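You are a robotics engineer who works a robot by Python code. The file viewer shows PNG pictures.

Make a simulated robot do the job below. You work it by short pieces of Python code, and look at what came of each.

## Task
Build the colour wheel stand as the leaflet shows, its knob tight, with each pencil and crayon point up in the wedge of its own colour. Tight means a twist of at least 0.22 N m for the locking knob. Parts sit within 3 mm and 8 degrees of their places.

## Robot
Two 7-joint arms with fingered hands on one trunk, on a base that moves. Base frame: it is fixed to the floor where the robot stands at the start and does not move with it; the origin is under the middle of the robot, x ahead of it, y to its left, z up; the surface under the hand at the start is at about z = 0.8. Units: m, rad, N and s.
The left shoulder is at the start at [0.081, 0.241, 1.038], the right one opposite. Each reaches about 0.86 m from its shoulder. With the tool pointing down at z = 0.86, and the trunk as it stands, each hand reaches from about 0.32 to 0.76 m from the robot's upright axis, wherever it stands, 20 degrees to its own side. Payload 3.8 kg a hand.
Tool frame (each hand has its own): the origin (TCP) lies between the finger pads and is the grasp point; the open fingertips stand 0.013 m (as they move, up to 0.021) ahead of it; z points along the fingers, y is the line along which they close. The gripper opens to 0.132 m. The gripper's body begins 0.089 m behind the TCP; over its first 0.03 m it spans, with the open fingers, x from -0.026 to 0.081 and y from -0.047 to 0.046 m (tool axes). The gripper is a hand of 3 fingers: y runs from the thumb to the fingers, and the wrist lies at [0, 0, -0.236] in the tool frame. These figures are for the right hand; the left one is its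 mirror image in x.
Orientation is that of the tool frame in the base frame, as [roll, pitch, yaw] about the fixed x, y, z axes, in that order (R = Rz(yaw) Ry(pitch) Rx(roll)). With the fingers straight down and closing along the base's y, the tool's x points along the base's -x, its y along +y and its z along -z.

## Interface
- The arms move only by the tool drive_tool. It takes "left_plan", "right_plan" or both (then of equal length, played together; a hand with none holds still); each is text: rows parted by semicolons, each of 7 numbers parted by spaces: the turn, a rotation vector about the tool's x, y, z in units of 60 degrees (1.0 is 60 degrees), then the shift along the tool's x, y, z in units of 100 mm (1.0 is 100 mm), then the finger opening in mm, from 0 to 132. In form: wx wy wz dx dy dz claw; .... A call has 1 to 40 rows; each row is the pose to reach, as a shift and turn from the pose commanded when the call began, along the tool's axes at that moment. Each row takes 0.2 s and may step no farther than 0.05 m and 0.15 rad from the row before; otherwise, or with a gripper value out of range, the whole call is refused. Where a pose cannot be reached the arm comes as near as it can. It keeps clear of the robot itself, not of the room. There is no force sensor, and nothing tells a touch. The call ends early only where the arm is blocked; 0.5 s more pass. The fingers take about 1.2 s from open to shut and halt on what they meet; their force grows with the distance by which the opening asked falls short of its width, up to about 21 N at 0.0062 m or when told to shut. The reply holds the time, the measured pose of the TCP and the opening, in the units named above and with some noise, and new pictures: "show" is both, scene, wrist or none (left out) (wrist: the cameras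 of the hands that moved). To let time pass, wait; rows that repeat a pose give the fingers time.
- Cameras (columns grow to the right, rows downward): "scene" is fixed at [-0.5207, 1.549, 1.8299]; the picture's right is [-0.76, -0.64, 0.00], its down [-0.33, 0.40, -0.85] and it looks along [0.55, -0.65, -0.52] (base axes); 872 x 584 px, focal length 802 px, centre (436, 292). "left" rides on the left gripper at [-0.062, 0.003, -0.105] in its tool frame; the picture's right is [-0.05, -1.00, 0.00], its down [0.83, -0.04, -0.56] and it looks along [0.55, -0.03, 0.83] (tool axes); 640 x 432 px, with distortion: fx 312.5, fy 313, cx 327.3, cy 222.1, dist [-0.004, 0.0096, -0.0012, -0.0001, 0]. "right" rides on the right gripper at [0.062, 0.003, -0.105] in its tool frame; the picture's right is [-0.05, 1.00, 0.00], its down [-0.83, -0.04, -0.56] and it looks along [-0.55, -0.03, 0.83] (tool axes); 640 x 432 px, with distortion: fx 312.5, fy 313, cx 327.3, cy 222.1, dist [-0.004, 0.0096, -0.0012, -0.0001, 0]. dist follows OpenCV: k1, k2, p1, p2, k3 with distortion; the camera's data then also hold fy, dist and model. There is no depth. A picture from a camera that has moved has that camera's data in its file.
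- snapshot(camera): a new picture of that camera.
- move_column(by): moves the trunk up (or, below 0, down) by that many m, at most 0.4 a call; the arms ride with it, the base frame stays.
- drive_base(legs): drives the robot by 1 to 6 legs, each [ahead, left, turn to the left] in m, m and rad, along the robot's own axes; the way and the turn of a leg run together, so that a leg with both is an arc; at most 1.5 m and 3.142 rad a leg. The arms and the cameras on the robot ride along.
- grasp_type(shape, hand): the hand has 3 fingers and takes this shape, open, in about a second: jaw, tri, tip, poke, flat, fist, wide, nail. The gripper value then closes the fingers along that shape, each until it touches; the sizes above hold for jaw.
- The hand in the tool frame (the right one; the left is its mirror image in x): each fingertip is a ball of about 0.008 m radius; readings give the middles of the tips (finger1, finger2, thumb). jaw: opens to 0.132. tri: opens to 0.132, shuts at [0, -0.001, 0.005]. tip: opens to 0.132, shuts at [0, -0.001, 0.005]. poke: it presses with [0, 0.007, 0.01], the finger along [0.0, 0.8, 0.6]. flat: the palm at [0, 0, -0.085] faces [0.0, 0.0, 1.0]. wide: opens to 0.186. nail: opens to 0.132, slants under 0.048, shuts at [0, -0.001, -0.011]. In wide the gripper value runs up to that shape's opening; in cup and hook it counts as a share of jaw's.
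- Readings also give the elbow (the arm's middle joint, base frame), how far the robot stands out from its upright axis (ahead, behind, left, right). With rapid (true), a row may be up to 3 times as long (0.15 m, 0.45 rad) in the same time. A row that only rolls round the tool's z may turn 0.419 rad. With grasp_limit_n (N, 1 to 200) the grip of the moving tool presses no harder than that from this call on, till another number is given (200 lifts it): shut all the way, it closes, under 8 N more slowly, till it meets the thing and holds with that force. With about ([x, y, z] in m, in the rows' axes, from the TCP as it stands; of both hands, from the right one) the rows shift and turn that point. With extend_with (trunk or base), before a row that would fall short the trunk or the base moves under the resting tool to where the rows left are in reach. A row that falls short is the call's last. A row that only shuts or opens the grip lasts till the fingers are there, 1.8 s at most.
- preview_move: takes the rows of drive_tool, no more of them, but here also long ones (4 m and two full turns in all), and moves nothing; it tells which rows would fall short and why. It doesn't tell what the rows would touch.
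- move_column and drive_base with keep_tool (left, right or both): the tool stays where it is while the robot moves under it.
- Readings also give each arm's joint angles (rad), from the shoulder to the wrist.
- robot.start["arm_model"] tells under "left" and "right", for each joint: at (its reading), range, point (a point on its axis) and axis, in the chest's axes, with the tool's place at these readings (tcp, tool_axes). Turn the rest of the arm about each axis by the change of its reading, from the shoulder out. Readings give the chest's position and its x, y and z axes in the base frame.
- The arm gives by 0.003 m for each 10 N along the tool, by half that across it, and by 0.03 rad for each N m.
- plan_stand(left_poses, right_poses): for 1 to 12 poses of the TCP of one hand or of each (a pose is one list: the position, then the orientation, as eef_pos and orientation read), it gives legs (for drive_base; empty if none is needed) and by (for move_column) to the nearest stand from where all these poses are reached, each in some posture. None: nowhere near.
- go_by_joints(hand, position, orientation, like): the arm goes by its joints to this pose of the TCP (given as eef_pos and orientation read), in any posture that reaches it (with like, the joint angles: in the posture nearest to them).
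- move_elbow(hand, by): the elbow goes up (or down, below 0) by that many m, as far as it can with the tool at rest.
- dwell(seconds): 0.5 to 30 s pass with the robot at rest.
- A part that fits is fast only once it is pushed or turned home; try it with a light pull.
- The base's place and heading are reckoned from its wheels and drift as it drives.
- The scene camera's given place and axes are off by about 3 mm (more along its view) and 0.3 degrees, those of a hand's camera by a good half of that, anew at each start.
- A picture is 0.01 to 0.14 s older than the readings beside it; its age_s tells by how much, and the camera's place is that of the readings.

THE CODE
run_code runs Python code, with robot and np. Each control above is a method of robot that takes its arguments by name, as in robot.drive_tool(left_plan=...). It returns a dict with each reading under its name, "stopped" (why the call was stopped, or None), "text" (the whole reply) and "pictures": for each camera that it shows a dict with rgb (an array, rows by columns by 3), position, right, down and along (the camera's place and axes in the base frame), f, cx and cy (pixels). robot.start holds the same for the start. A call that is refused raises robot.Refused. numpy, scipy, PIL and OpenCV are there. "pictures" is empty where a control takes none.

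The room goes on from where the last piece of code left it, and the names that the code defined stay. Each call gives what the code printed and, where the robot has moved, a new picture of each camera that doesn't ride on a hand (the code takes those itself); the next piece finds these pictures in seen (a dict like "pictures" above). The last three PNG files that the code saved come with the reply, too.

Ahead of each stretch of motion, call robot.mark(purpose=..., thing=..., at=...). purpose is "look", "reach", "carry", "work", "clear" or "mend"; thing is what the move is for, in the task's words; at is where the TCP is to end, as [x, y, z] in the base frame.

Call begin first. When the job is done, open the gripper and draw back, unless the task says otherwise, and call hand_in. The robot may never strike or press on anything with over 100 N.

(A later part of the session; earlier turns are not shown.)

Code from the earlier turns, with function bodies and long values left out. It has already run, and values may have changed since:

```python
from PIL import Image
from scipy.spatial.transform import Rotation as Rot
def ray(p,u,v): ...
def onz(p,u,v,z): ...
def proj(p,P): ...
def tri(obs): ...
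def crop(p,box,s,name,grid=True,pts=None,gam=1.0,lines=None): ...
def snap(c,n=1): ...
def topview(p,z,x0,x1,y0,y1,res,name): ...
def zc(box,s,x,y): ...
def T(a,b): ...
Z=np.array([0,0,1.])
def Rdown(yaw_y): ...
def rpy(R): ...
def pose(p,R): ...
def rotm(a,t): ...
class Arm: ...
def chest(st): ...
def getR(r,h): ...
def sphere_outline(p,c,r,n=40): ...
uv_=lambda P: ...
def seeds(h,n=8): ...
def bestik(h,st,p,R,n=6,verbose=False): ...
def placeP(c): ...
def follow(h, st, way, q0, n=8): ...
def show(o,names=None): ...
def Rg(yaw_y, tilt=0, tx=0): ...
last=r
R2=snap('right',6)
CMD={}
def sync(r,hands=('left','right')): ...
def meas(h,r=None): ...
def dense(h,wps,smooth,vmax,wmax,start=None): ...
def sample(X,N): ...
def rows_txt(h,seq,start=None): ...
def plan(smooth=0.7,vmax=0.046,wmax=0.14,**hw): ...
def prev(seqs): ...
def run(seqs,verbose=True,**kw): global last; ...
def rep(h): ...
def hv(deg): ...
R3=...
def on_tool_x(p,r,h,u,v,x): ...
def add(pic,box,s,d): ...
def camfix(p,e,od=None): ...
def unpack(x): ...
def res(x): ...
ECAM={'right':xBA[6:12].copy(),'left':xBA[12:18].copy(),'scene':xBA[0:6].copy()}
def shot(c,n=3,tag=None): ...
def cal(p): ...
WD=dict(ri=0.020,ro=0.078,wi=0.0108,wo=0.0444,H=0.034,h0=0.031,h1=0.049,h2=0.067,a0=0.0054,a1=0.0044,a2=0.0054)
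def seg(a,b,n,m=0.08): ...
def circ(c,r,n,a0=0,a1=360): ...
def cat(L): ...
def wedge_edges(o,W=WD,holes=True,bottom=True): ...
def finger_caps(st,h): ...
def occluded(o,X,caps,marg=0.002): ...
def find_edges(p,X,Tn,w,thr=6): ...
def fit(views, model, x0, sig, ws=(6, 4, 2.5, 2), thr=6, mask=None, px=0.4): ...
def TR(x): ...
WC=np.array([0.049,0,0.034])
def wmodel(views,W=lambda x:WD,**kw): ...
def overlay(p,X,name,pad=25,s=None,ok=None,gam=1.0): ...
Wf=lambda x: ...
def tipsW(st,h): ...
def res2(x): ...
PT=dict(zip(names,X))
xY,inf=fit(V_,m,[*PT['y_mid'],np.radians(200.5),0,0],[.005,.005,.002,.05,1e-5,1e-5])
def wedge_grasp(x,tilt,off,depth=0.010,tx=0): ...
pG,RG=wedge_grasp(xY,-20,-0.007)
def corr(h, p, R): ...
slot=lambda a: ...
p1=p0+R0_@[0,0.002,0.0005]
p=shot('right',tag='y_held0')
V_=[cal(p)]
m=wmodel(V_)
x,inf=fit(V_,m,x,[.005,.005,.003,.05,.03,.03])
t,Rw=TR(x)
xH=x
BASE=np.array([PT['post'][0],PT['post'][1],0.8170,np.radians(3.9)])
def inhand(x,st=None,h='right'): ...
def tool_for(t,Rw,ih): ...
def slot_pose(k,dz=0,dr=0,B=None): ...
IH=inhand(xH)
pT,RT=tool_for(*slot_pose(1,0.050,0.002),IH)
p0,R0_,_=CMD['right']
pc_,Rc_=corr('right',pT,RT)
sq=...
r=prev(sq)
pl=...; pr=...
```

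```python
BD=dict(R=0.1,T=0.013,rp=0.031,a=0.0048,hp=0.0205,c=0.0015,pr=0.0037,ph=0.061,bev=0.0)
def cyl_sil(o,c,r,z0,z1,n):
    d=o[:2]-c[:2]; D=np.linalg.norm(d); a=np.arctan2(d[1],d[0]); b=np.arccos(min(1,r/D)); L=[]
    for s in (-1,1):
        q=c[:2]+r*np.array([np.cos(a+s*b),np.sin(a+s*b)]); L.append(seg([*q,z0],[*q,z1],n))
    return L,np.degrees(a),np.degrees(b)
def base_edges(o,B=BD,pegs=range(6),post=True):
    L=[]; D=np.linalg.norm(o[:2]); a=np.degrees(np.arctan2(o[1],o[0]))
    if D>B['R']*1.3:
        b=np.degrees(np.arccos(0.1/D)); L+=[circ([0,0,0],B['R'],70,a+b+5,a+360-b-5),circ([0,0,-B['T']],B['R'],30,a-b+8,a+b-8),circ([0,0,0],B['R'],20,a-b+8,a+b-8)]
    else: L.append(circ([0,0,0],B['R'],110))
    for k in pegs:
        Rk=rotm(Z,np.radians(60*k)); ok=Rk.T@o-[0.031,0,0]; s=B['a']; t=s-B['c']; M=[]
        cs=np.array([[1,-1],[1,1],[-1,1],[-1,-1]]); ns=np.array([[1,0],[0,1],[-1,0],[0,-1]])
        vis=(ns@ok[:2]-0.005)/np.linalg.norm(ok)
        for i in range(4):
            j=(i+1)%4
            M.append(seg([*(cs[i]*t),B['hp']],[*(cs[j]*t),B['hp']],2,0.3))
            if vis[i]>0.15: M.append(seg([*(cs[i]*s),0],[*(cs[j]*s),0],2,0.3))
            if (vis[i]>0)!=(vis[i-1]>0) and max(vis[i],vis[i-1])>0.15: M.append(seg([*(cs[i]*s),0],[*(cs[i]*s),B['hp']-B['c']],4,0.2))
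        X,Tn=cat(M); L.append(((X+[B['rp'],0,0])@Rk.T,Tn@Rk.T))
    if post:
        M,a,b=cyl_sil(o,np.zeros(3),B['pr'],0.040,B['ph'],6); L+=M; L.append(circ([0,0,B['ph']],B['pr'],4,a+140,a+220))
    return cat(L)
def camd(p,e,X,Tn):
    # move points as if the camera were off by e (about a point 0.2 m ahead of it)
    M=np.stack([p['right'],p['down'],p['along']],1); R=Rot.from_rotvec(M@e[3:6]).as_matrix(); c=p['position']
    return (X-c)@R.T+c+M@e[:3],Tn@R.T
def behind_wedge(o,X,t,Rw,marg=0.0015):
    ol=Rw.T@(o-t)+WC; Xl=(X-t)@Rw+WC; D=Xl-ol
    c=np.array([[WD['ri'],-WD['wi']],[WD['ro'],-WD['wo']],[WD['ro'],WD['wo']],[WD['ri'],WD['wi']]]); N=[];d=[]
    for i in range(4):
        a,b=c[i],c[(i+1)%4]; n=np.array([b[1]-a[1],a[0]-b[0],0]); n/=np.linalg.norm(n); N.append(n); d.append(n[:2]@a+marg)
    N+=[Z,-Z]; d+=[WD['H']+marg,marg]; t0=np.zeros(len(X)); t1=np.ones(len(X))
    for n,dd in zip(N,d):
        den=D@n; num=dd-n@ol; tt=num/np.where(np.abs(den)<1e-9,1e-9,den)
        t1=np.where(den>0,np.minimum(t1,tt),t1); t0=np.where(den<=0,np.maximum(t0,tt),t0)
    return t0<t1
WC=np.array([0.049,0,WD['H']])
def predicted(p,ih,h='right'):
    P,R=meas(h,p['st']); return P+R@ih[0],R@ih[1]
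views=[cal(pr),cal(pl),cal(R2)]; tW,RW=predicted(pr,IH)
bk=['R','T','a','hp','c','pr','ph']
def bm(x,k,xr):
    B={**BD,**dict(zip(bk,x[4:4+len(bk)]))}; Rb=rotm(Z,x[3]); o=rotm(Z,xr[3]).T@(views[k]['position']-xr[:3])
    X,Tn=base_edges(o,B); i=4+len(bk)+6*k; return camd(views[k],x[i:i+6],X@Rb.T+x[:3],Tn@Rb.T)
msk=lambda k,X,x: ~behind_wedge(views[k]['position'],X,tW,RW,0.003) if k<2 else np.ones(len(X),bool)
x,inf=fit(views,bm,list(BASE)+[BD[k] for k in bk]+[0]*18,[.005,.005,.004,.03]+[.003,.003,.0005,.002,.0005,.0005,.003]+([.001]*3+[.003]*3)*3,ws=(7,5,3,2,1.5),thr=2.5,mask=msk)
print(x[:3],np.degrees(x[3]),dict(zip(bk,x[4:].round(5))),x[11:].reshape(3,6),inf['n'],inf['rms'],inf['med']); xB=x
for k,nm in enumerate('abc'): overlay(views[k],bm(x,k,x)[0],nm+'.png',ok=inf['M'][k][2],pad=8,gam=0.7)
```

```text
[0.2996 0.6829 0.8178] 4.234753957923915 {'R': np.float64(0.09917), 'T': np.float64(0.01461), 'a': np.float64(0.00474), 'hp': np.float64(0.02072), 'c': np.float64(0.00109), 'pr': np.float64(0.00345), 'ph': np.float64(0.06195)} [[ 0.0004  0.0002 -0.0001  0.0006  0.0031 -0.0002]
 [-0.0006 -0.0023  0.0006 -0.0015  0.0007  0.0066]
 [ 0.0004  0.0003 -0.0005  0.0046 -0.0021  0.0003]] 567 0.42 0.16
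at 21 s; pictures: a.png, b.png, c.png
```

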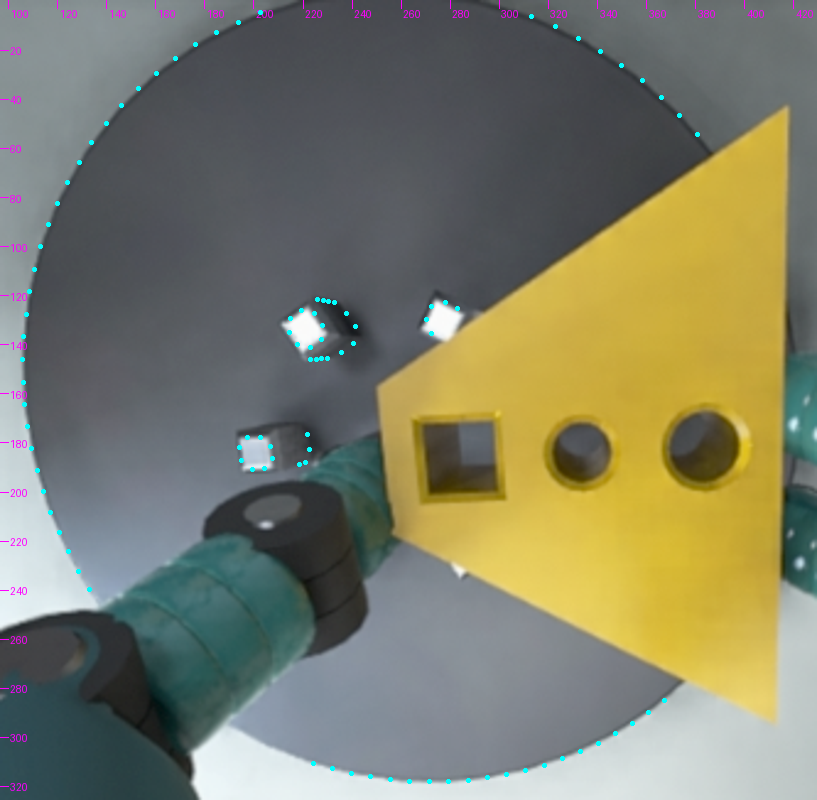

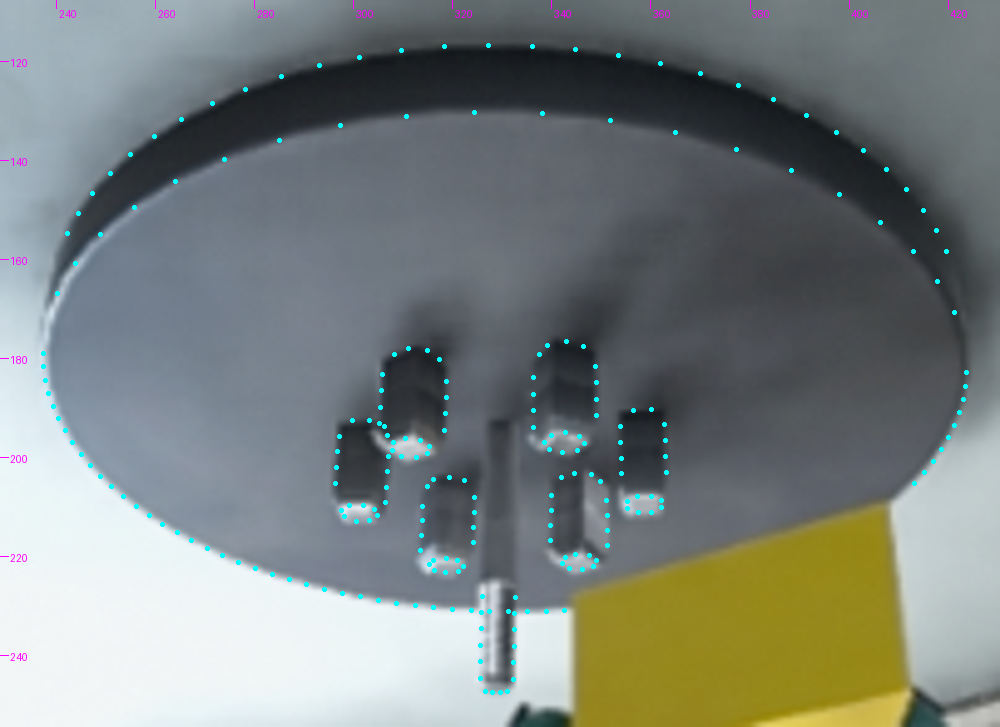

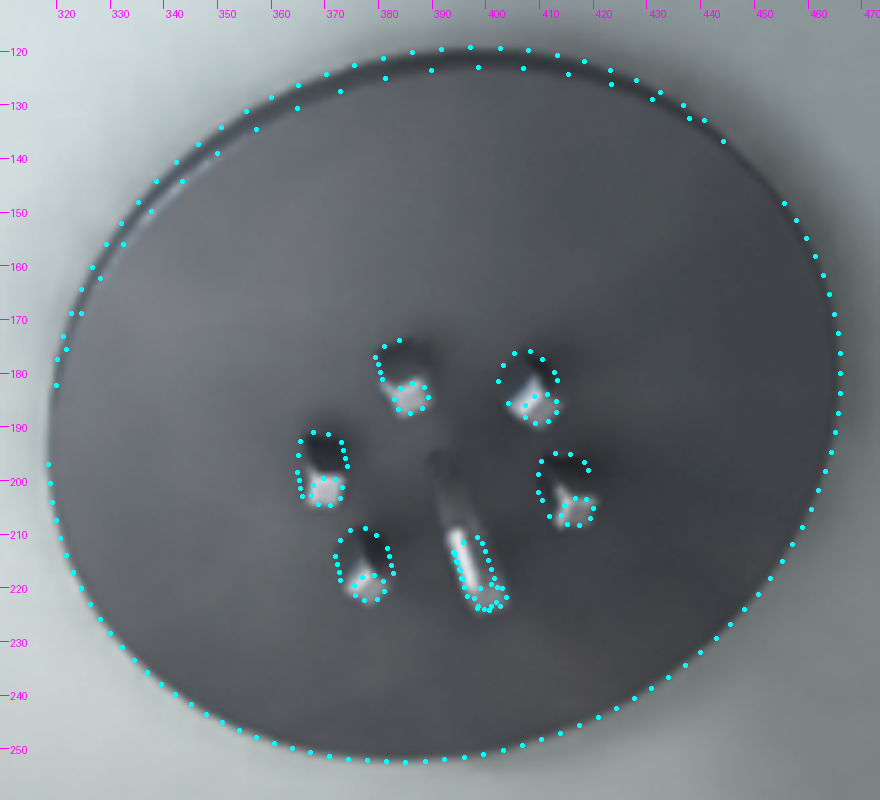

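```python
BD.update(R=0.0992,T=0.0146,a=0.00475,hp=0.0205,c=0.0012,pr=0.0035,ph=0.0615); BASE=xB[:4].copy()
ECAM['left']=np.zeros(6); ECAM['right']=np.array([-0.001,0.0005,0,0,-0.001,-0.001])
PLACED=[]
def Rpose(Rw):
    yaw=np.arctan2(Rw[1,0],Rw[0,0]); v=Rot.from_matrix(rotm(Z,-yaw)@Rw).as_rotvec(); return [yaw+v[2],v[0],v[1]]
def joint_wedge(pics,ih,free=False,draw=True,ws=(8,5,3,2,1.5),tsig=0.02):
    views=[cal(p) for p in pics]; tW,RW=predicted(pics[0],ih); nv=len(views)
    x0=np.r_[tW,Rpose(RW),0,WD['H'],np.zeros(6*nv)]; info={}
    def Wd(x): return {k:(v*(1+x[6]) if k!='H' else x[7]) for k,v in WD.items()}
    def m(x,k,xr):
        o=views[k]['position']; Rb=rotm(Z,BASE[3]); ob=Rb.T@(o-BASE[:3])
        key=(k,xr.tobytes())
        if key not in info:
            Xb,Tb=base_edges(ob,pegs=[j for j in range(6) if j not in PLACED]); Xb=Xb@Rb.T+BASE[:3]; Tb=Tb@Rb.T
            t,R=TR(xr); keep=~behind_wedge(o,Xb,t,R,0.002)
            for j in PLACED: keep&=~behind_wedge(o,Xb,*slot_pose(j),0.002)
            Xb,Tb=Xb[keep],Tb[keep]
            for j in PLACED:
                tj,Rj=slot_pose(j); Xj,Tj=wedge_edges(Rj.T@(o-tj)+WC); Xj=(Xj-WC)@Rj.T+tj; Tj=Tj@Rj.T
                kp=~behind_wedge(o,Xj,t,R,0.002)
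                for i in PLACED:
                    if i!=j: kp&=~behind_wedge(o,Xj,*slot_pose(i),0.0015)
                Xb=np.vstack([Xb,Xj[kp]]);Tb=np.vstack([Tb,Tj[kp]])
            ow=R.T@(o-t)+WC; Xw,_=wedge_edges(ow,Wd(xr)); Xw=(Xw-[0.049*(1+xr[6]),0,xr[7]])@R.T+t; kw=np.ones(len(Xw),bool)
            for j in PLACED: kw&=~behind_wedge(o,Xw,*slot_pose(j),0.0015)
            info[key]=(Xb,Tb,ow,kw)
        Xb,Tb,ow,kw=info[key]; t,R=TR(x); Xw,Tw=wedge_edges(ow,Wd(x)); Xw=(Xw-[0.049*(1+x[6]),0,x[7]])@R.T+t; Tw=Tw@R.T
        return camd(views[k],x[8+6*k:14+6*k],np.vstack([Xb,Xw[kw]]),np.vstack([Tb,Tw[kw]]))
    sig=np.r_[[.004]*3,.03,tsig,tsig,(0.02 if free else 1e-6),(0.002 if free else 1e-6),([.0015]*3+[.004]*3)*nv]
    x,inf=fit(views,m,x0,sig,ws=ws,thr=2.5)
    if draw:
        for k in range(nv): overlay(views[k],m(x,k,x)[0],'abc'[k]+'.png',ok=inf['M'][k][2],pad=8,gam=0.8)
    print('fit',inf['n'],inf['rms'],inf['med'],'scale %.4f H %.4f'%(x[6],x[7]),'\ncam',x[8:].reshape(-1,6))
    return x
def slot_err(x,k):
    t,R=TR(x); ts,Rs=slot_pose(k); hole=t+R@np.array([0.031-0.049,0,-WD['H']]); peg=ts+Rs@np.array([0.031-0.049,0,-WD['H']])
    e=Rs.T@(hole-peg); w=Rot.from_matrix(Rs.T@R).as_rotvec(); print('hole-peg (radial,tang,z) mm',(e*1000).round(2),'rot deg',np.degrees(w).round(2)); return e,w
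x=joint_wedge([pr,pl],IH,free=True); slot_err(x,1)
x=joint_wedge([pr,pl],IH); slot_err(x,1); xJ=x
```

```text
fit 563 0.41 0.14 scale 0.0044 H 0.0359 
cam [[ 0.0022 -0.0005 -0.0003  0.0014  0.0058  0.0013]
 [-0.0002 -0.0019  0.0007  0.0027 -0.0022 -0.0011]]
hole-peg (radial,tang,z) mm [-3.86  4.   49.54] rot deg [-0.72  0.72 -0.67]
fit 561 0.42 0.18 scale 0.0000 H 0.0350 
cam [[ 0.0021  0.0003 -0.0003  0.0039  0.0062  0.0046]
 [-0.0003 -0.0021  0.0008  0.0022 -0.002  -0.0011]]
hole-peg (radial,tang,z) mm [-3.77  4.42 49.73] rot deg [-0.8   0.68 -0.51]
at 21 s; pictures: a.png, b.png
```

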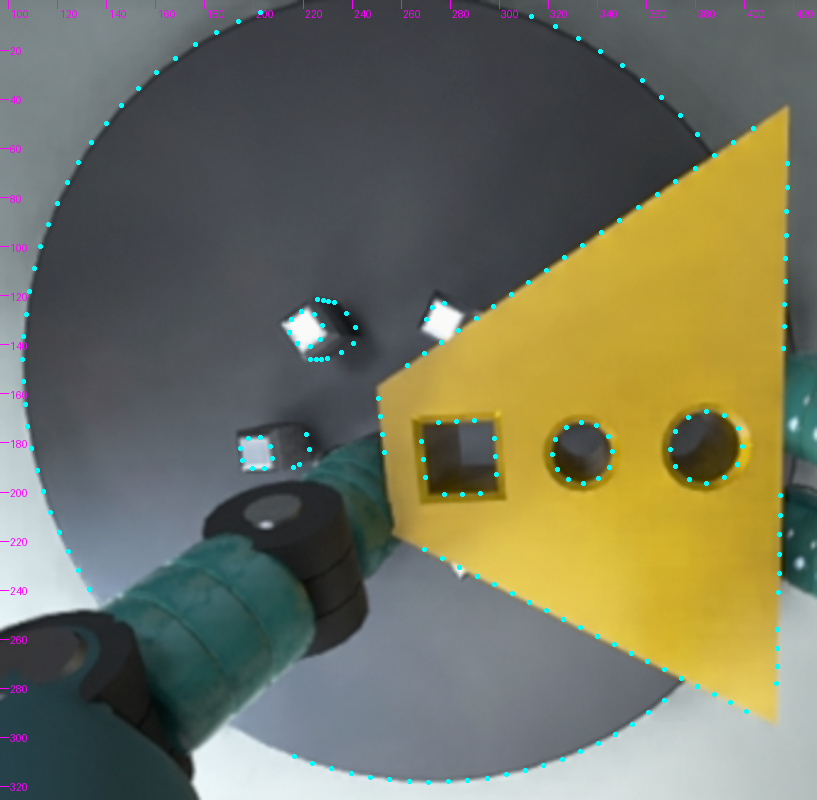

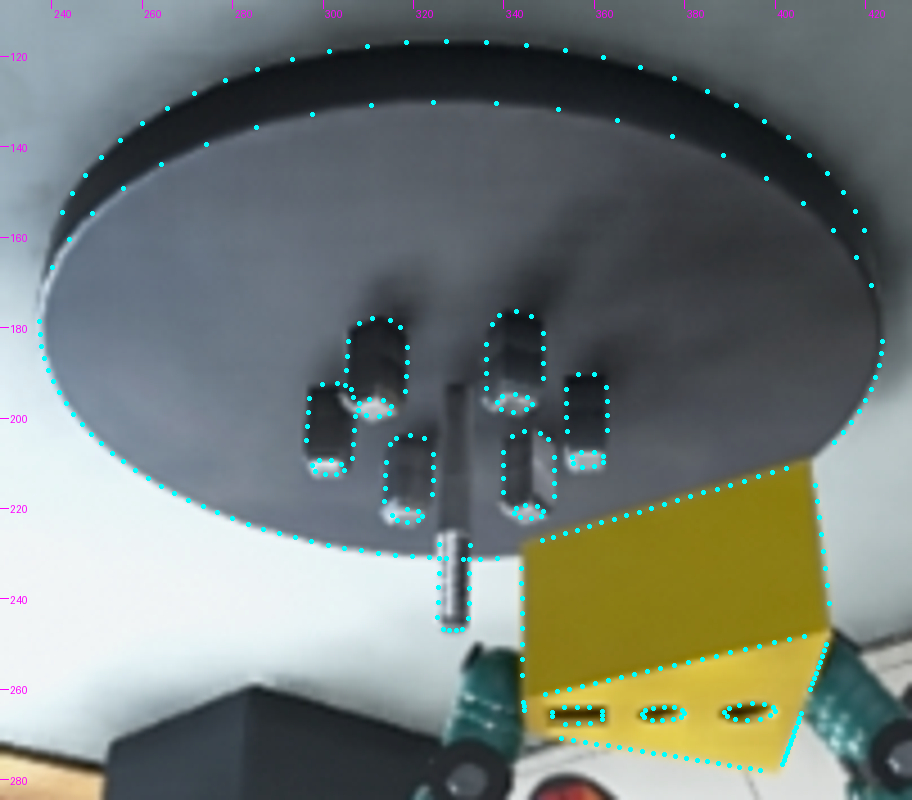

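```python
WD['H']=0.036; WC=np.array([0.049,0,WD['H']])
x=joint_wedge([pr,pl],IH,draw=False); slot_err(x,1); xJ=x
def moved(h,tc,Rc,tt,Rt):
    # commanded tool pose that takes a held thing from (tc,Rc) to (tt,Rt)
    p0,R0_,_=CMD[h]; D=Rt@Rc.T; pm,_=meas(h); return tt+D@(pm-tc)+(p0-pm),D@R0_
p1,R1_=moved('right',*TR(xJ),*slot_pose(1,0.050,0.002)); p2,R2_=moved('right',*TR(xJ),*slot_pose(1,0.0245,0.001))
robot.mark(purpose='carry',thing='yellow wedge',at=list(p2))
run(plan(right=[(p1,R1_,0,0.006),(p2,R2_,0,0.01)],smooth=0.3))
pr=shot('right',tag='y_h2'); pl=shot('left',tag='y_h2')
x=joint_wedge([pr,pl],IH); slot_err(x,1); xJ=x
```

```text
fit 560 0.4 0.16 scale 0.0000 H 0.0360 
cam [[ 0.0021 -0.0002 -0.0003  0.0025  0.0064  0.0026]
 [-0.0001 -0.0023  0.001   0.0018 -0.0023 -0.0014]]
hole-peg (radial,tang,z) mm [-3.75  4.19 48.79] rot deg [-0.77  0.62 -0.61]
right t=23.0 pos [0.3299 0.7264 0.8692] err mm [-0.2  0.6  0.2] rot deg [-0.34 -0.09 -0.06] grip 0.0522 q [ 134.   28. -102.   58.  135.  -69.   26.]
fit 561 0.44 0.19 scale 0.0000 H 0.0360 
cam [[ 0.0014  0.0005  0.001   0.004   0.0047  0.0055]
 [-0.0001 -0.002   0.0007  0.0028 -0.0025 -0.0023]]
hole-peg (radial,tang,z) mm [ 1.86 -0.01 24.18] rot deg [-0.21  0.08  0.17]
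at 23 s; pictures: scene, a.png, b.png
```

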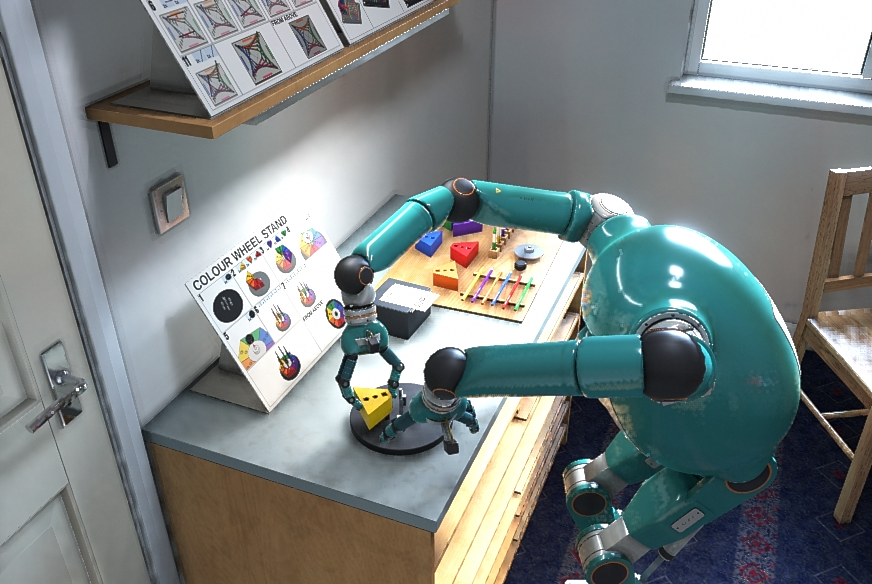

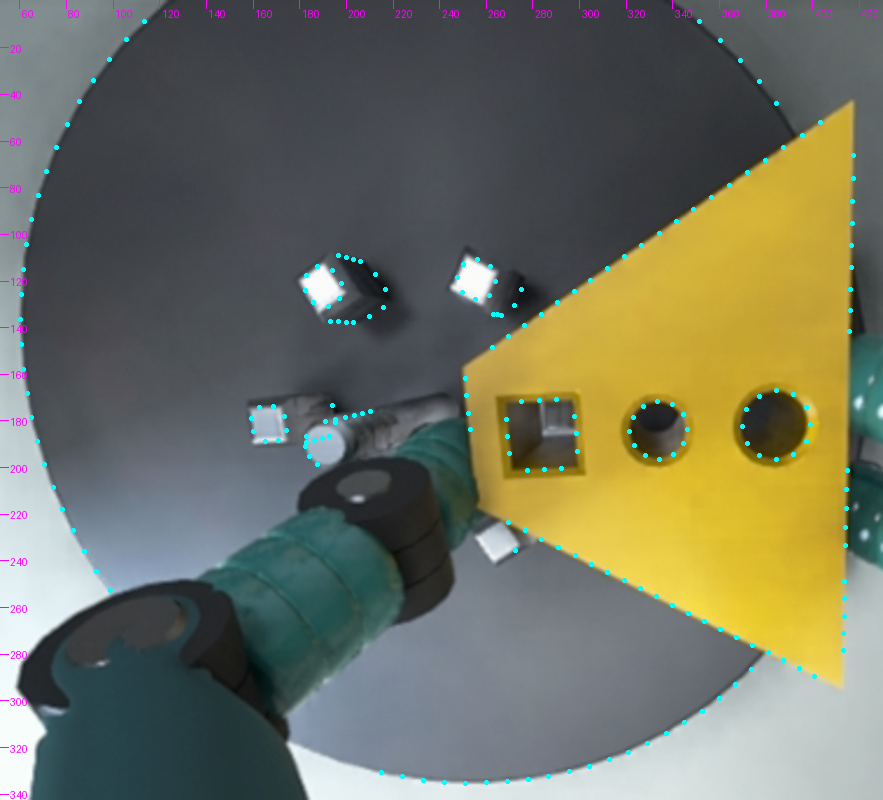

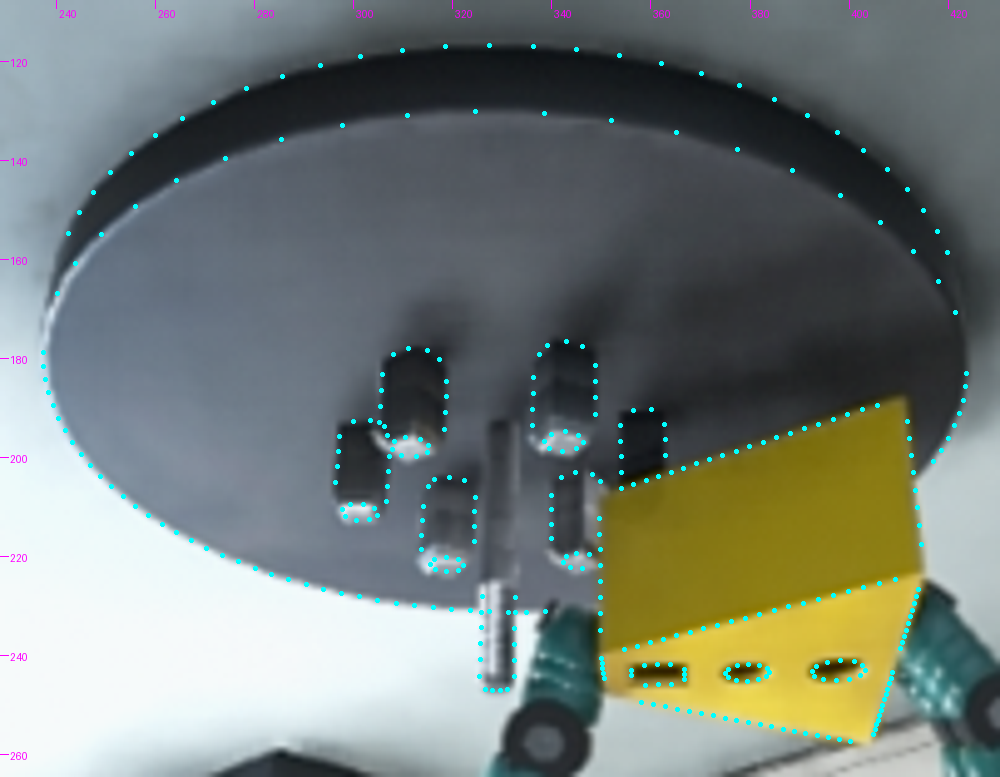

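```python
p1,R1_=moved('right',*TR(xJ),*slot_pose(1,0.023,0.0)); p2,R2_=moved('right',*TR(xJ),*slot_pose(1,0.013,0.0))
robot.mark(purpose='work',thing='yellow wedge',at=list(p2))
run({'right':[(p1,R1_,0),((2*p1+p2)/3,R2_,0),((p1+2*p2)/3,R2_,0),(p2,R2_,0)]})
pr=shot('right',tag='y_h3'); pl=shot('left',tag='y_h3')
x=joint_wedge([pr,pl],IH); slot_err(x,1); xJ=x
```

```text
right t=24.1 pos [0.3299 0.725  0.8591] err mm [0.5 1.  1.3] rot deg [-0.31  0.16  0.22] grip 0.0522 q [ 133.   29. -102.   59.  135.  -68.   26.]
fit 550 0.46 0.2 scale 0.0000 H 0.0360 
cam [[ 0.0017 -0.0008 -0.0007  0.0055  0.0052  0.0085]
 [ 0.0006 -0.0017  0.0008  0.0037 -0.0045 -0.003 ]]
hole-peg (radial,tang,z) mm [ 0.2   0.21 13.6 ] rot deg [ 0.64 -0.1   0.15]
at 24 s; pictures: scene, a.png, b.png
```

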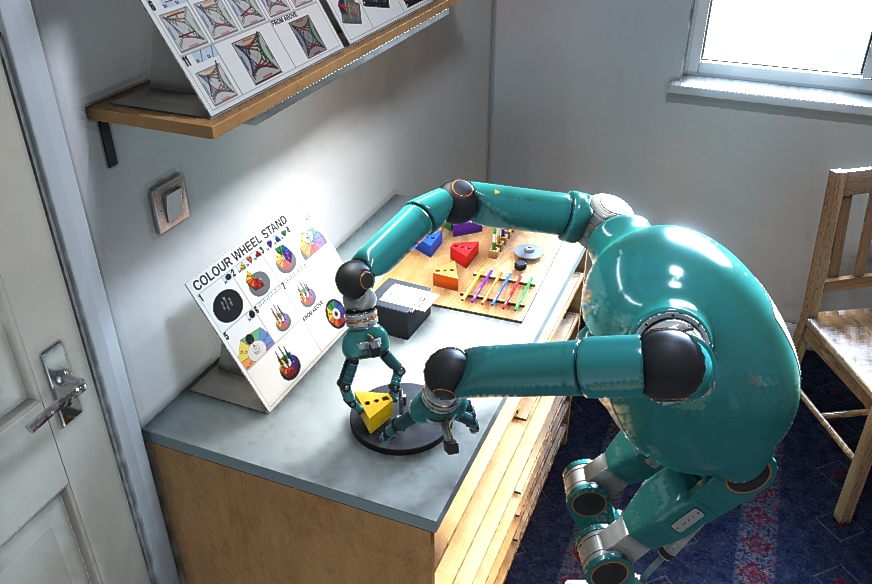

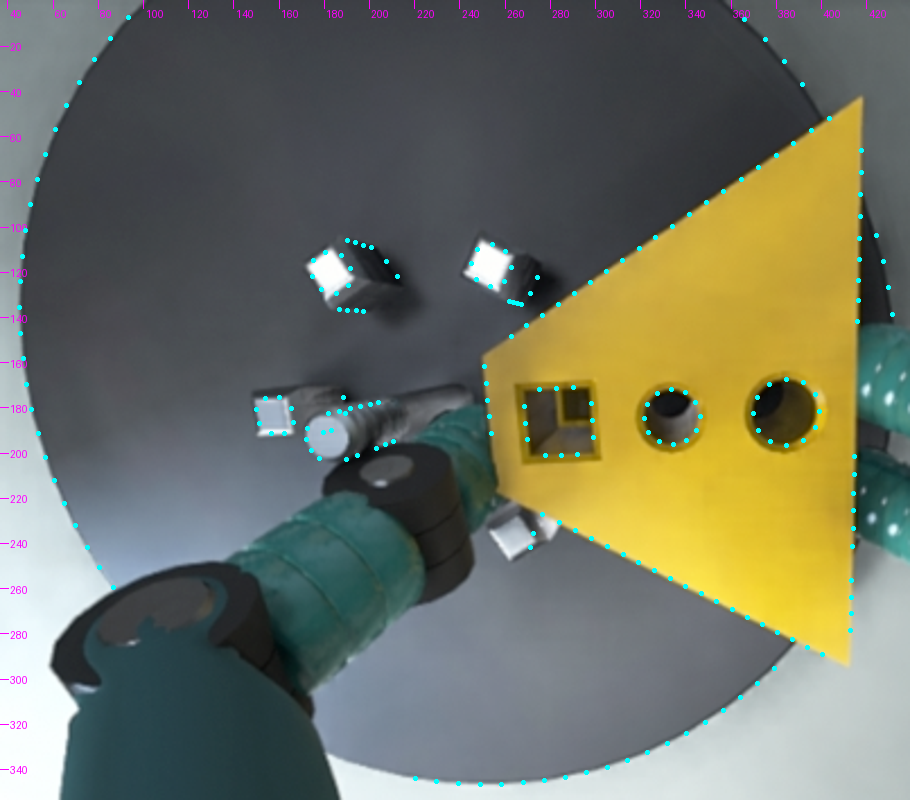

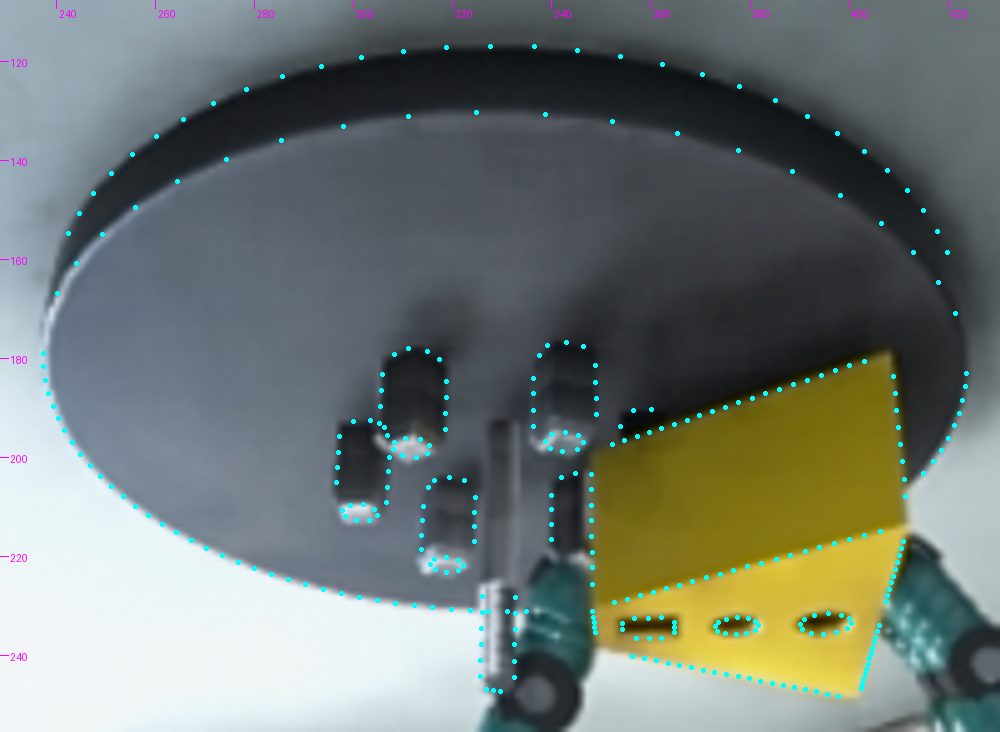

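```python
p0,R0_,_=CMD['right']; p2=p0-[0,0,0.0136+0.003]
robot.mark(purpose='work',thing='yellow wedge',at=list(p2))
run({'right':[(p0+(p2-p0)*s,R0_,0) for s in (0.25,0.5,0.7,0.87,1.0)]})
pr=shot('right',tag='y_h4'); pl=shot('left',tag='y_h4')
x=joint_wedge([pr,pl],IH); slot_err(x,1); xJ=x; print(last['right_fingertips'])
```

```text
right t=25.3 pos [0.3288 0.7245 0.8457] err mm [-0.6  0.5  4.5] rot deg [-0.06  0.05  0.18] grip 0.0522 q [ 131.   28. -102.   59.  134.  -66.   26.]
fit 549 0.51 0.21 scale 0.0000 H 0.0360 
cam [[ 0.002  -0.0001 -0.0008  0.0055  0.0038  0.0024]
 [ 0.0007 -0.0018  0.001   0.0021 -0.0039 -0.0048]]
hole-peg (radial,tang,z) mm [-0.05  0.02  0.58] rot deg [-0.19 -0.31  0.03]
[[0.0118, 0.0346, 0.0051], [-0.0121, 0.0337, 0.0042], [-0.0002, -0.0349, 0.005]]
at 25 s; pictures: scene, a.png, b.png
```

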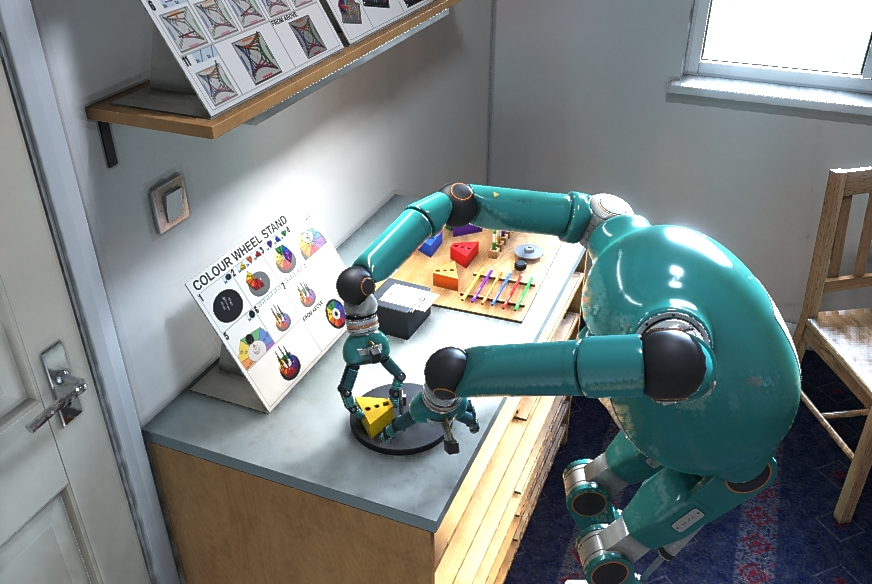

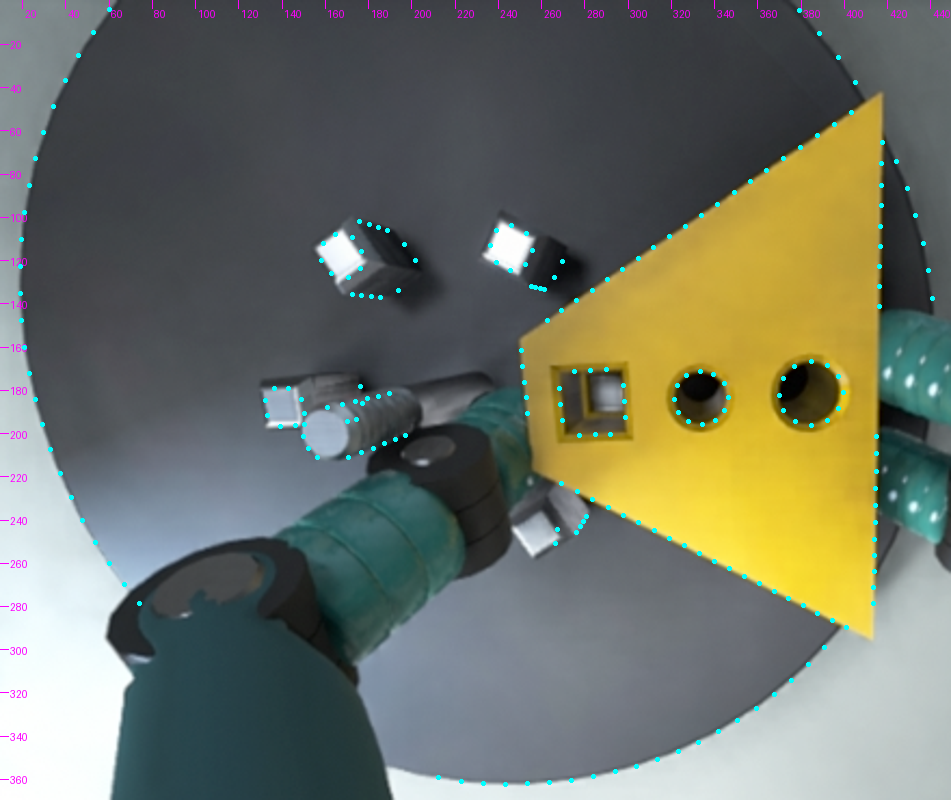

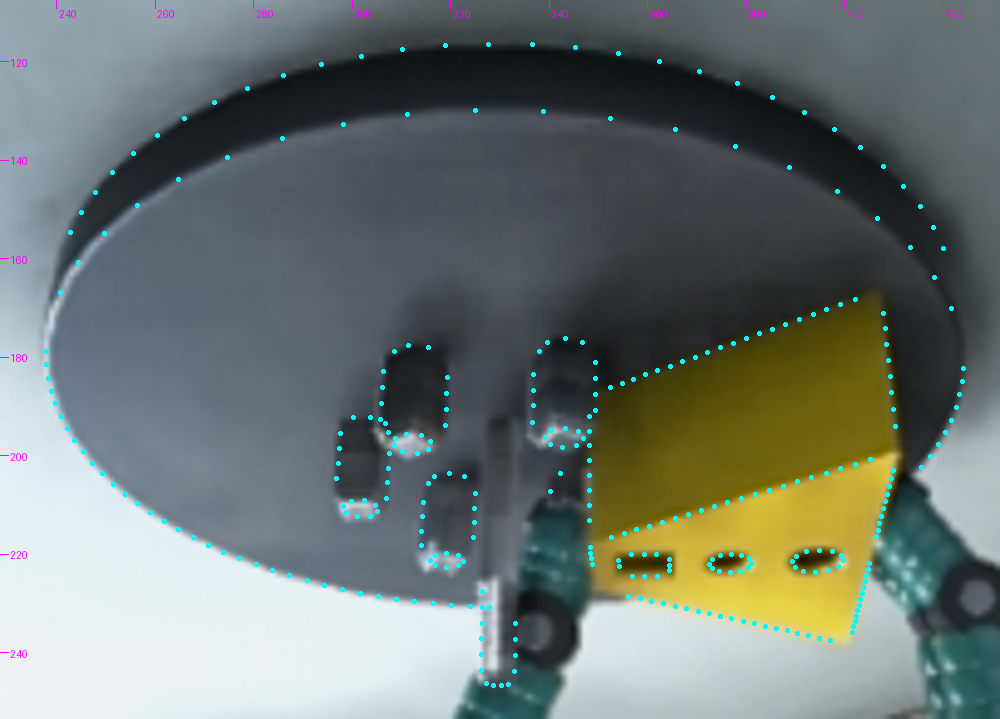

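```python
pSeat,R0_,_=CMD['right']; p2=pSeat+[0,0,0.0032+0.003]
robot.mark(purpose='work',thing='yellow wedge',at=list(p2))
run({'right':[((pSeat+p2)/2,R0_,0),(p2,R0_,0)]})
pr=shot('right',tag='y_h5'); pl=shot('left',tag='y_h5')
x=joint_wedge([pr,pl],IH); slot_err(x,1); xJ=x
```

```text
right t=26.2 pos [0.3287 0.7264 0.8474] err mm [-0.7  2.4  0. ] rot deg [-0.21 -0.01  0.1 ] grip 0.0522 q [ 132.   28. -102.   59.  134.  -67.   26.]
fit 539 0.47 0.21 scale 0.0000 H 0.0360 
cam [[ 0.002  -0.0007  0.001   0.0041  0.0054  0.0058]
 [ 0.0004 -0.0014  0.0009  0.0032 -0.0032 -0.0053]]
hole-peg (radial,tang,z) mm [0.27 0.19 2.35] rot deg [ 0.3  -0.32 -0.  ]
at 26 s; pictures: scene, a.png, b.png
```

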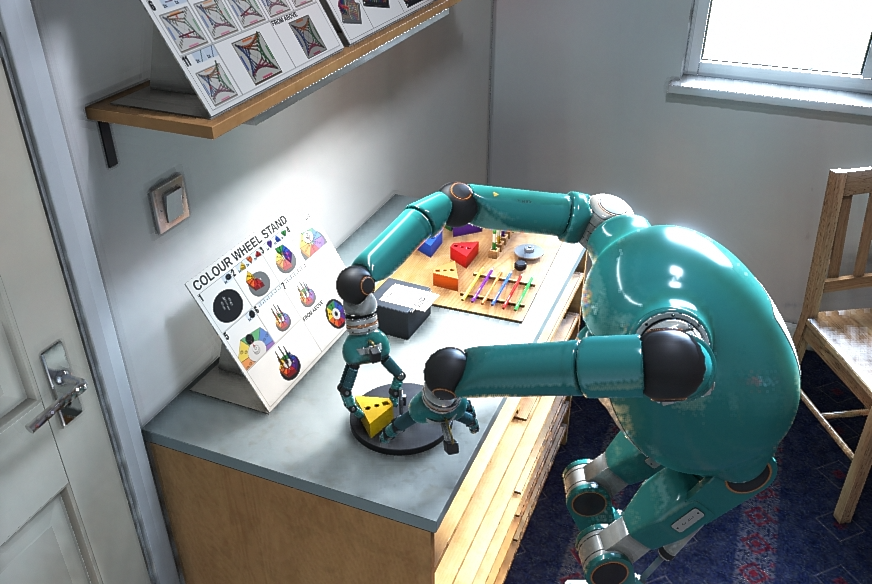

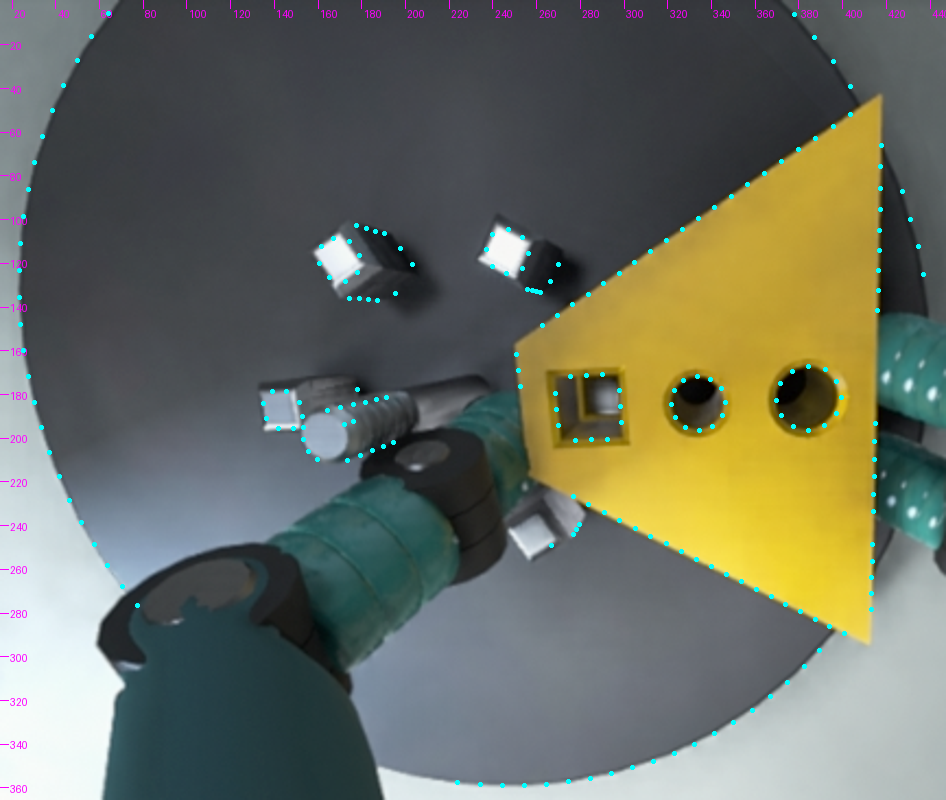

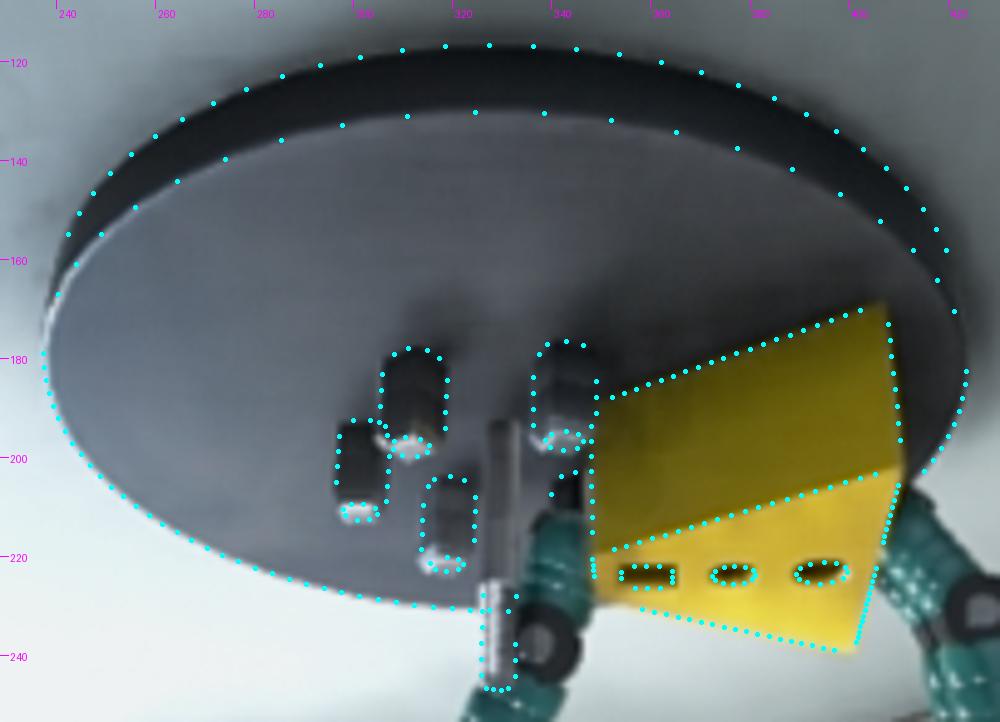

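```python
p0,R0_,_=CMD['right']; p2=pSeat-[0,0,0.0025]
robot.mark(purpose='work',thing='yellow wedge',at=list(p2))
run({'right':[((p0+p2)/2,R0_,0),(p2,R0_,0)]})
pr=shot('right',tag='y_h6'); pl=shot('left',tag='y_h6')
x=joint_wedge([pr,pl],IH,draw=False); slot_err(x,1); xJ=x
```

```text
right t=26.9 pos [0.3293 0.7248 0.8447] err mm [-0.1  0.8  6. ] rot deg [0.06 0.05 0.08] grip 0.0522 q [ 131.   28. -101.   59.  133.  -66.   26.]
fit 546 0.49 0.21 scale 0.0000 H 0.0360 
cam [[ 0.0027 -0.001  -0.001   0.0035  0.0061  0.0059]
 [ 0.001  -0.0017  0.001   0.0021 -0.0048 -0.0037]]
hole-peg (radial,tang,z) mm [0.41 0.07 0.5 ] rot deg [-0.17 -0.26  0.08]
at 27 s; pictures: scene
```

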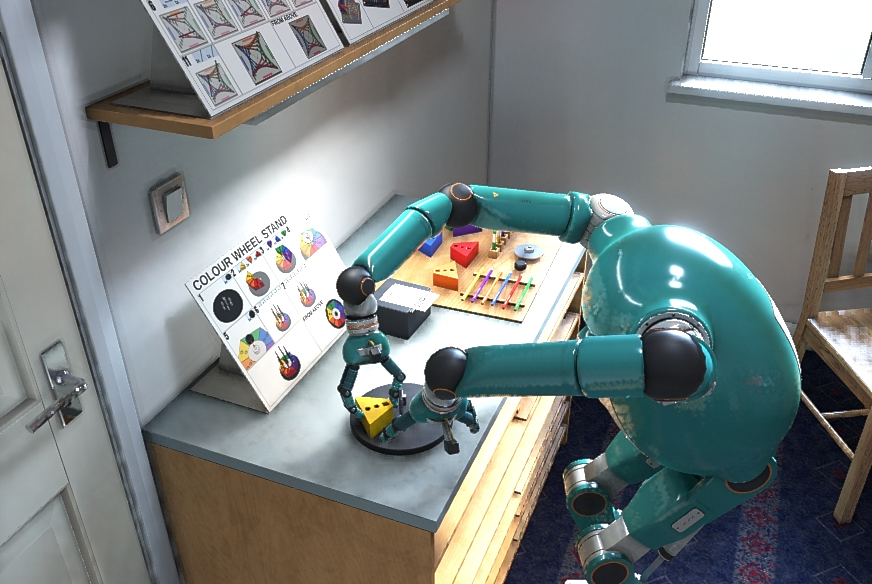

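```python
V_=[cal(R3)]; m=wmodel(V_)
xO,inf=fit(V_,m,[0.563,0.2427,0.8448,np.radians(226.3),0,0],[.005,.005,.001,.05,1e-5,1e-5]); print(xO[:3],np.degrees(xO[3]),inf['rms'],inf['med'])
p0,R0_,_=CMD['right']
for tilt in (20,12):
    pG,RG=wedge_grasp(xO,tilt,0.007); ih=(RG.T@(xO[:3]-pG),RG.T@TR(xO)[1]); pT,RT=tool_for(*slot_pose(2),ih)
    w=[(p0+[0,0,0.08],R0_),(np.array([0.43,0.48,0.97]),Rg(145,0)),(pG+[0,0,0.09],RG),(pG,RG)]
    w2=[(pG+[0,0,0.09],RG),(np.array([0.40,0.48,0.97]),Rg(175,tilt)),(pT+[0,0,0.08],RT),(pT,RT)]
    print(tilt); prev(plan(right=w)); prev(plan(right=w+w2))
    show(follow('right',last['robot x, y, heading'],w+w2,last['right_joint angles']))
```

```text
[0.5625 0.2419 0.8454] 224.96080760214403 0.57 0.23
20
rows 27 | every row is in reach
right fingertips at the last pose, as now bent (base frame): [[0.551, 0.204, 0.833], [0.535, 0.22, 0.841], [0.592, 0.261, 0.838]]
rows 44 | every row is in reach
right fingertips at the last pose, as now bent (base frame): [[0.237, 0.742, 0.841], [0.256, 0.754, 0.849], [0.285, 0.691, 0.846]]
    0 [123.  29. -69.  58. 108. -87.  35.] m 0.49 e 0.000 [0.42 0.39 1.09]
    1 [132.  69. -79. 105. 111. -95. -37.] m 0.35 e 0.000 [0.5  0.19 1.17]
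    2 [ 140.  115. -107.  100.  123.  -89. -170.] m 0.03 e 0.000 [ 0.43 -0.05  1.13]
    3 [ 144.  114. -126.  104.  119.  -74. -172.] m 0.00 e 0.013 [ 0.43 -0.05  1.13]
    4 [ 112.  115.  -81.  100.  126.  -87. -171.] m 0.00 e 0.010 [ 0.43 -0.05  1.14]
    5 [-19. 138.  67. 116. 115. -62. -68.] m 0.10 e 0.000 [0.44 0.11 1.22]
    6 [-43. 147.  95. 108.  87. -74.  15.] m 0.00 e 0.403 [0.47 0.17 1.18]
    7 [-52. 147.  93. 115.  78. -69.  14.] m 0.00 e 0.406 [0.48 0.17 1.14]
12
rows 27 | every row is in reach
right fingertips at the last pose, as now bent (base frame): [[0.551, 0.204, 0.835], [0.534, 0.22, 0.84], [0.592, 0.261, 0.838]]
rows 44 | every row is in reach
right fingertips at the last pose, as now bent (base frame): [[0.237, 0.741, 0.843], [0.256, 0.755, 0.848], [0.285, 0.691, 0.846]]
    0 [123.  29. -69.  58. 108. -87.  35.] m 0.49 e 0.000 [0.42 0.39 1.09]
    1 [132.  69. -79. 105. 111. -95. -37.] m 0.35 e 0.000 [0.5  0.19 1.17]
    2 [ 111.  114.  -76.  105.  119.  -88. -165.] m 0.12 e 0.000 [ 0.43 -0.04  1.15]
    3 [ 105.  113.  -86.  108.  115.  -73. -167.] m 0.08 e 0.000 [ 0.44 -0.04  1.14]
    4 [  97.  114.  -63.  105.  120.  -87. -165.] m 0.09 e 0.000 [ 0.43 -0.04  1.15]
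    5 [-31. 142.  82. 110. 115. -76. -68.] m 0.08 e 0.000 [0.45 0.14 1.2 ]
    6 [-50. 147. 103. 106.  90. -77.   9.] m 0.00 e 0.400 [0.47 0.17 1.16]
    7 [-61. 147. 103. 111.  82. -73.   9.] m 0.00 e 0.397 [0.48 0.17 1.12]
at 27 s; pictures: scene
```

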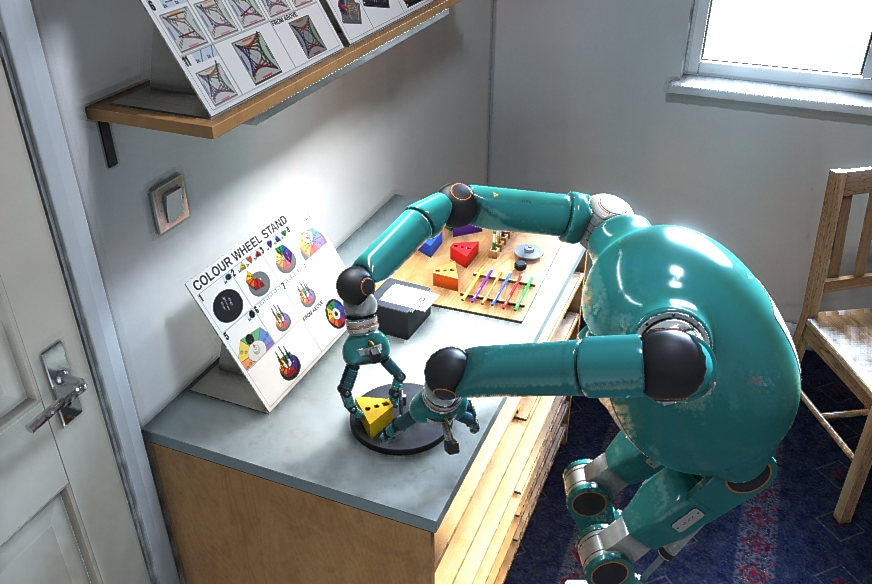

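```python
def release_rows(side,up):
    p0,R0_,_=CMD['right']; p1=p0+[0,0,up]; lat=np.cross(Z,R0_[:,1])*side
    p2=p1+R0_[:,1]*0.003+lat*0.0015+[0,0,0.001]
    return [(p1,R0_,0),(p1,R0_,56),(p2,R0_,62)],lat
def leave(side,up,wps,purpose_thing,g=72):
    rows,lat=release_rows(side,up)
    robot.mark(purpose='clear',thing=purpose_thing,at=list(rows[-1][0]+[0,0,0.06]))
    p2,R0_,_=rows[-1]; keep=CMD['right']; CMD['right']=list(rows[-1])
    s1=plan(right=[(p2+[0,0,0.03]+lat*0.004,R0_,62,0.015),(p2+[0,0,0.06]+lat*0.008,R0_,62,0.03)],smooth=0)['right']; CMD['right']=keep
    return run({'right':rows+s1},verbose=False)
leave(-1,0.0045,None,'yellow wedge'); PLACED=[1]
pG,RG=wedge_grasp(xO,15,0.007); pH=pG+[0,0,0.06]
p0,R0_,_=CMD['right']
sq=plan(right=[(p0+[0.01,-0.02,0.04],R0_,66),(np.array([0.43,0.48,0.97]),Rg(145,0),72),(pH+[-0.01,0.02,0.04],RG,72),(pH,RG,72)])
r=prev(sq)
if 'every row' in r['text']:
    robot.mark(purpose='reach',thing='orange wedge',at=list(pG)); run(sq)
    p=shot('right',tag='o_hover'); pl=shot('left',tag='after_y'); V_=[cal(p)]; m=wmodel(V_)
    xO,inf=fit(V_,m,xO,[.005,.005,.003,.05,1e-5,1e-5],ws=(10,6,4,2.5,2)); print(xO[:3],np.degrees(xO[3]),inf['rms'],inf['med'])
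    overlay(V_[0],m(xO,0,xO)[0],'a.png',ok=inf['M'][0][2],pad=150)
    Image.fromarray(pl['rgb']).crop((200,90,460,280)).resize((1040,760),Image.BICUBIC).rotate(180).save('b.png')
```

```text
rows 25 | every row is in reach
right fingertips at the last pose, as now bent (base frame): [[0.547, 0.2, 0.894], [0.532, 0.218, 0.9], [0.595, 0.264, 0.898]]
right t=34.2 pos [0.5668 0.2338 0.9026] err mm [-1.  -1.7  2.4] rot deg [ 0.03  0.15 -0.03] grip 0.0706 q [ 126.  114.  -96.  105.  119.  -84. -167.]
[0.5641 0.2415 0.8447] 225.0807220217795 0.56 0.17
at 34 s; pictures: scene, a.png, b.png
```

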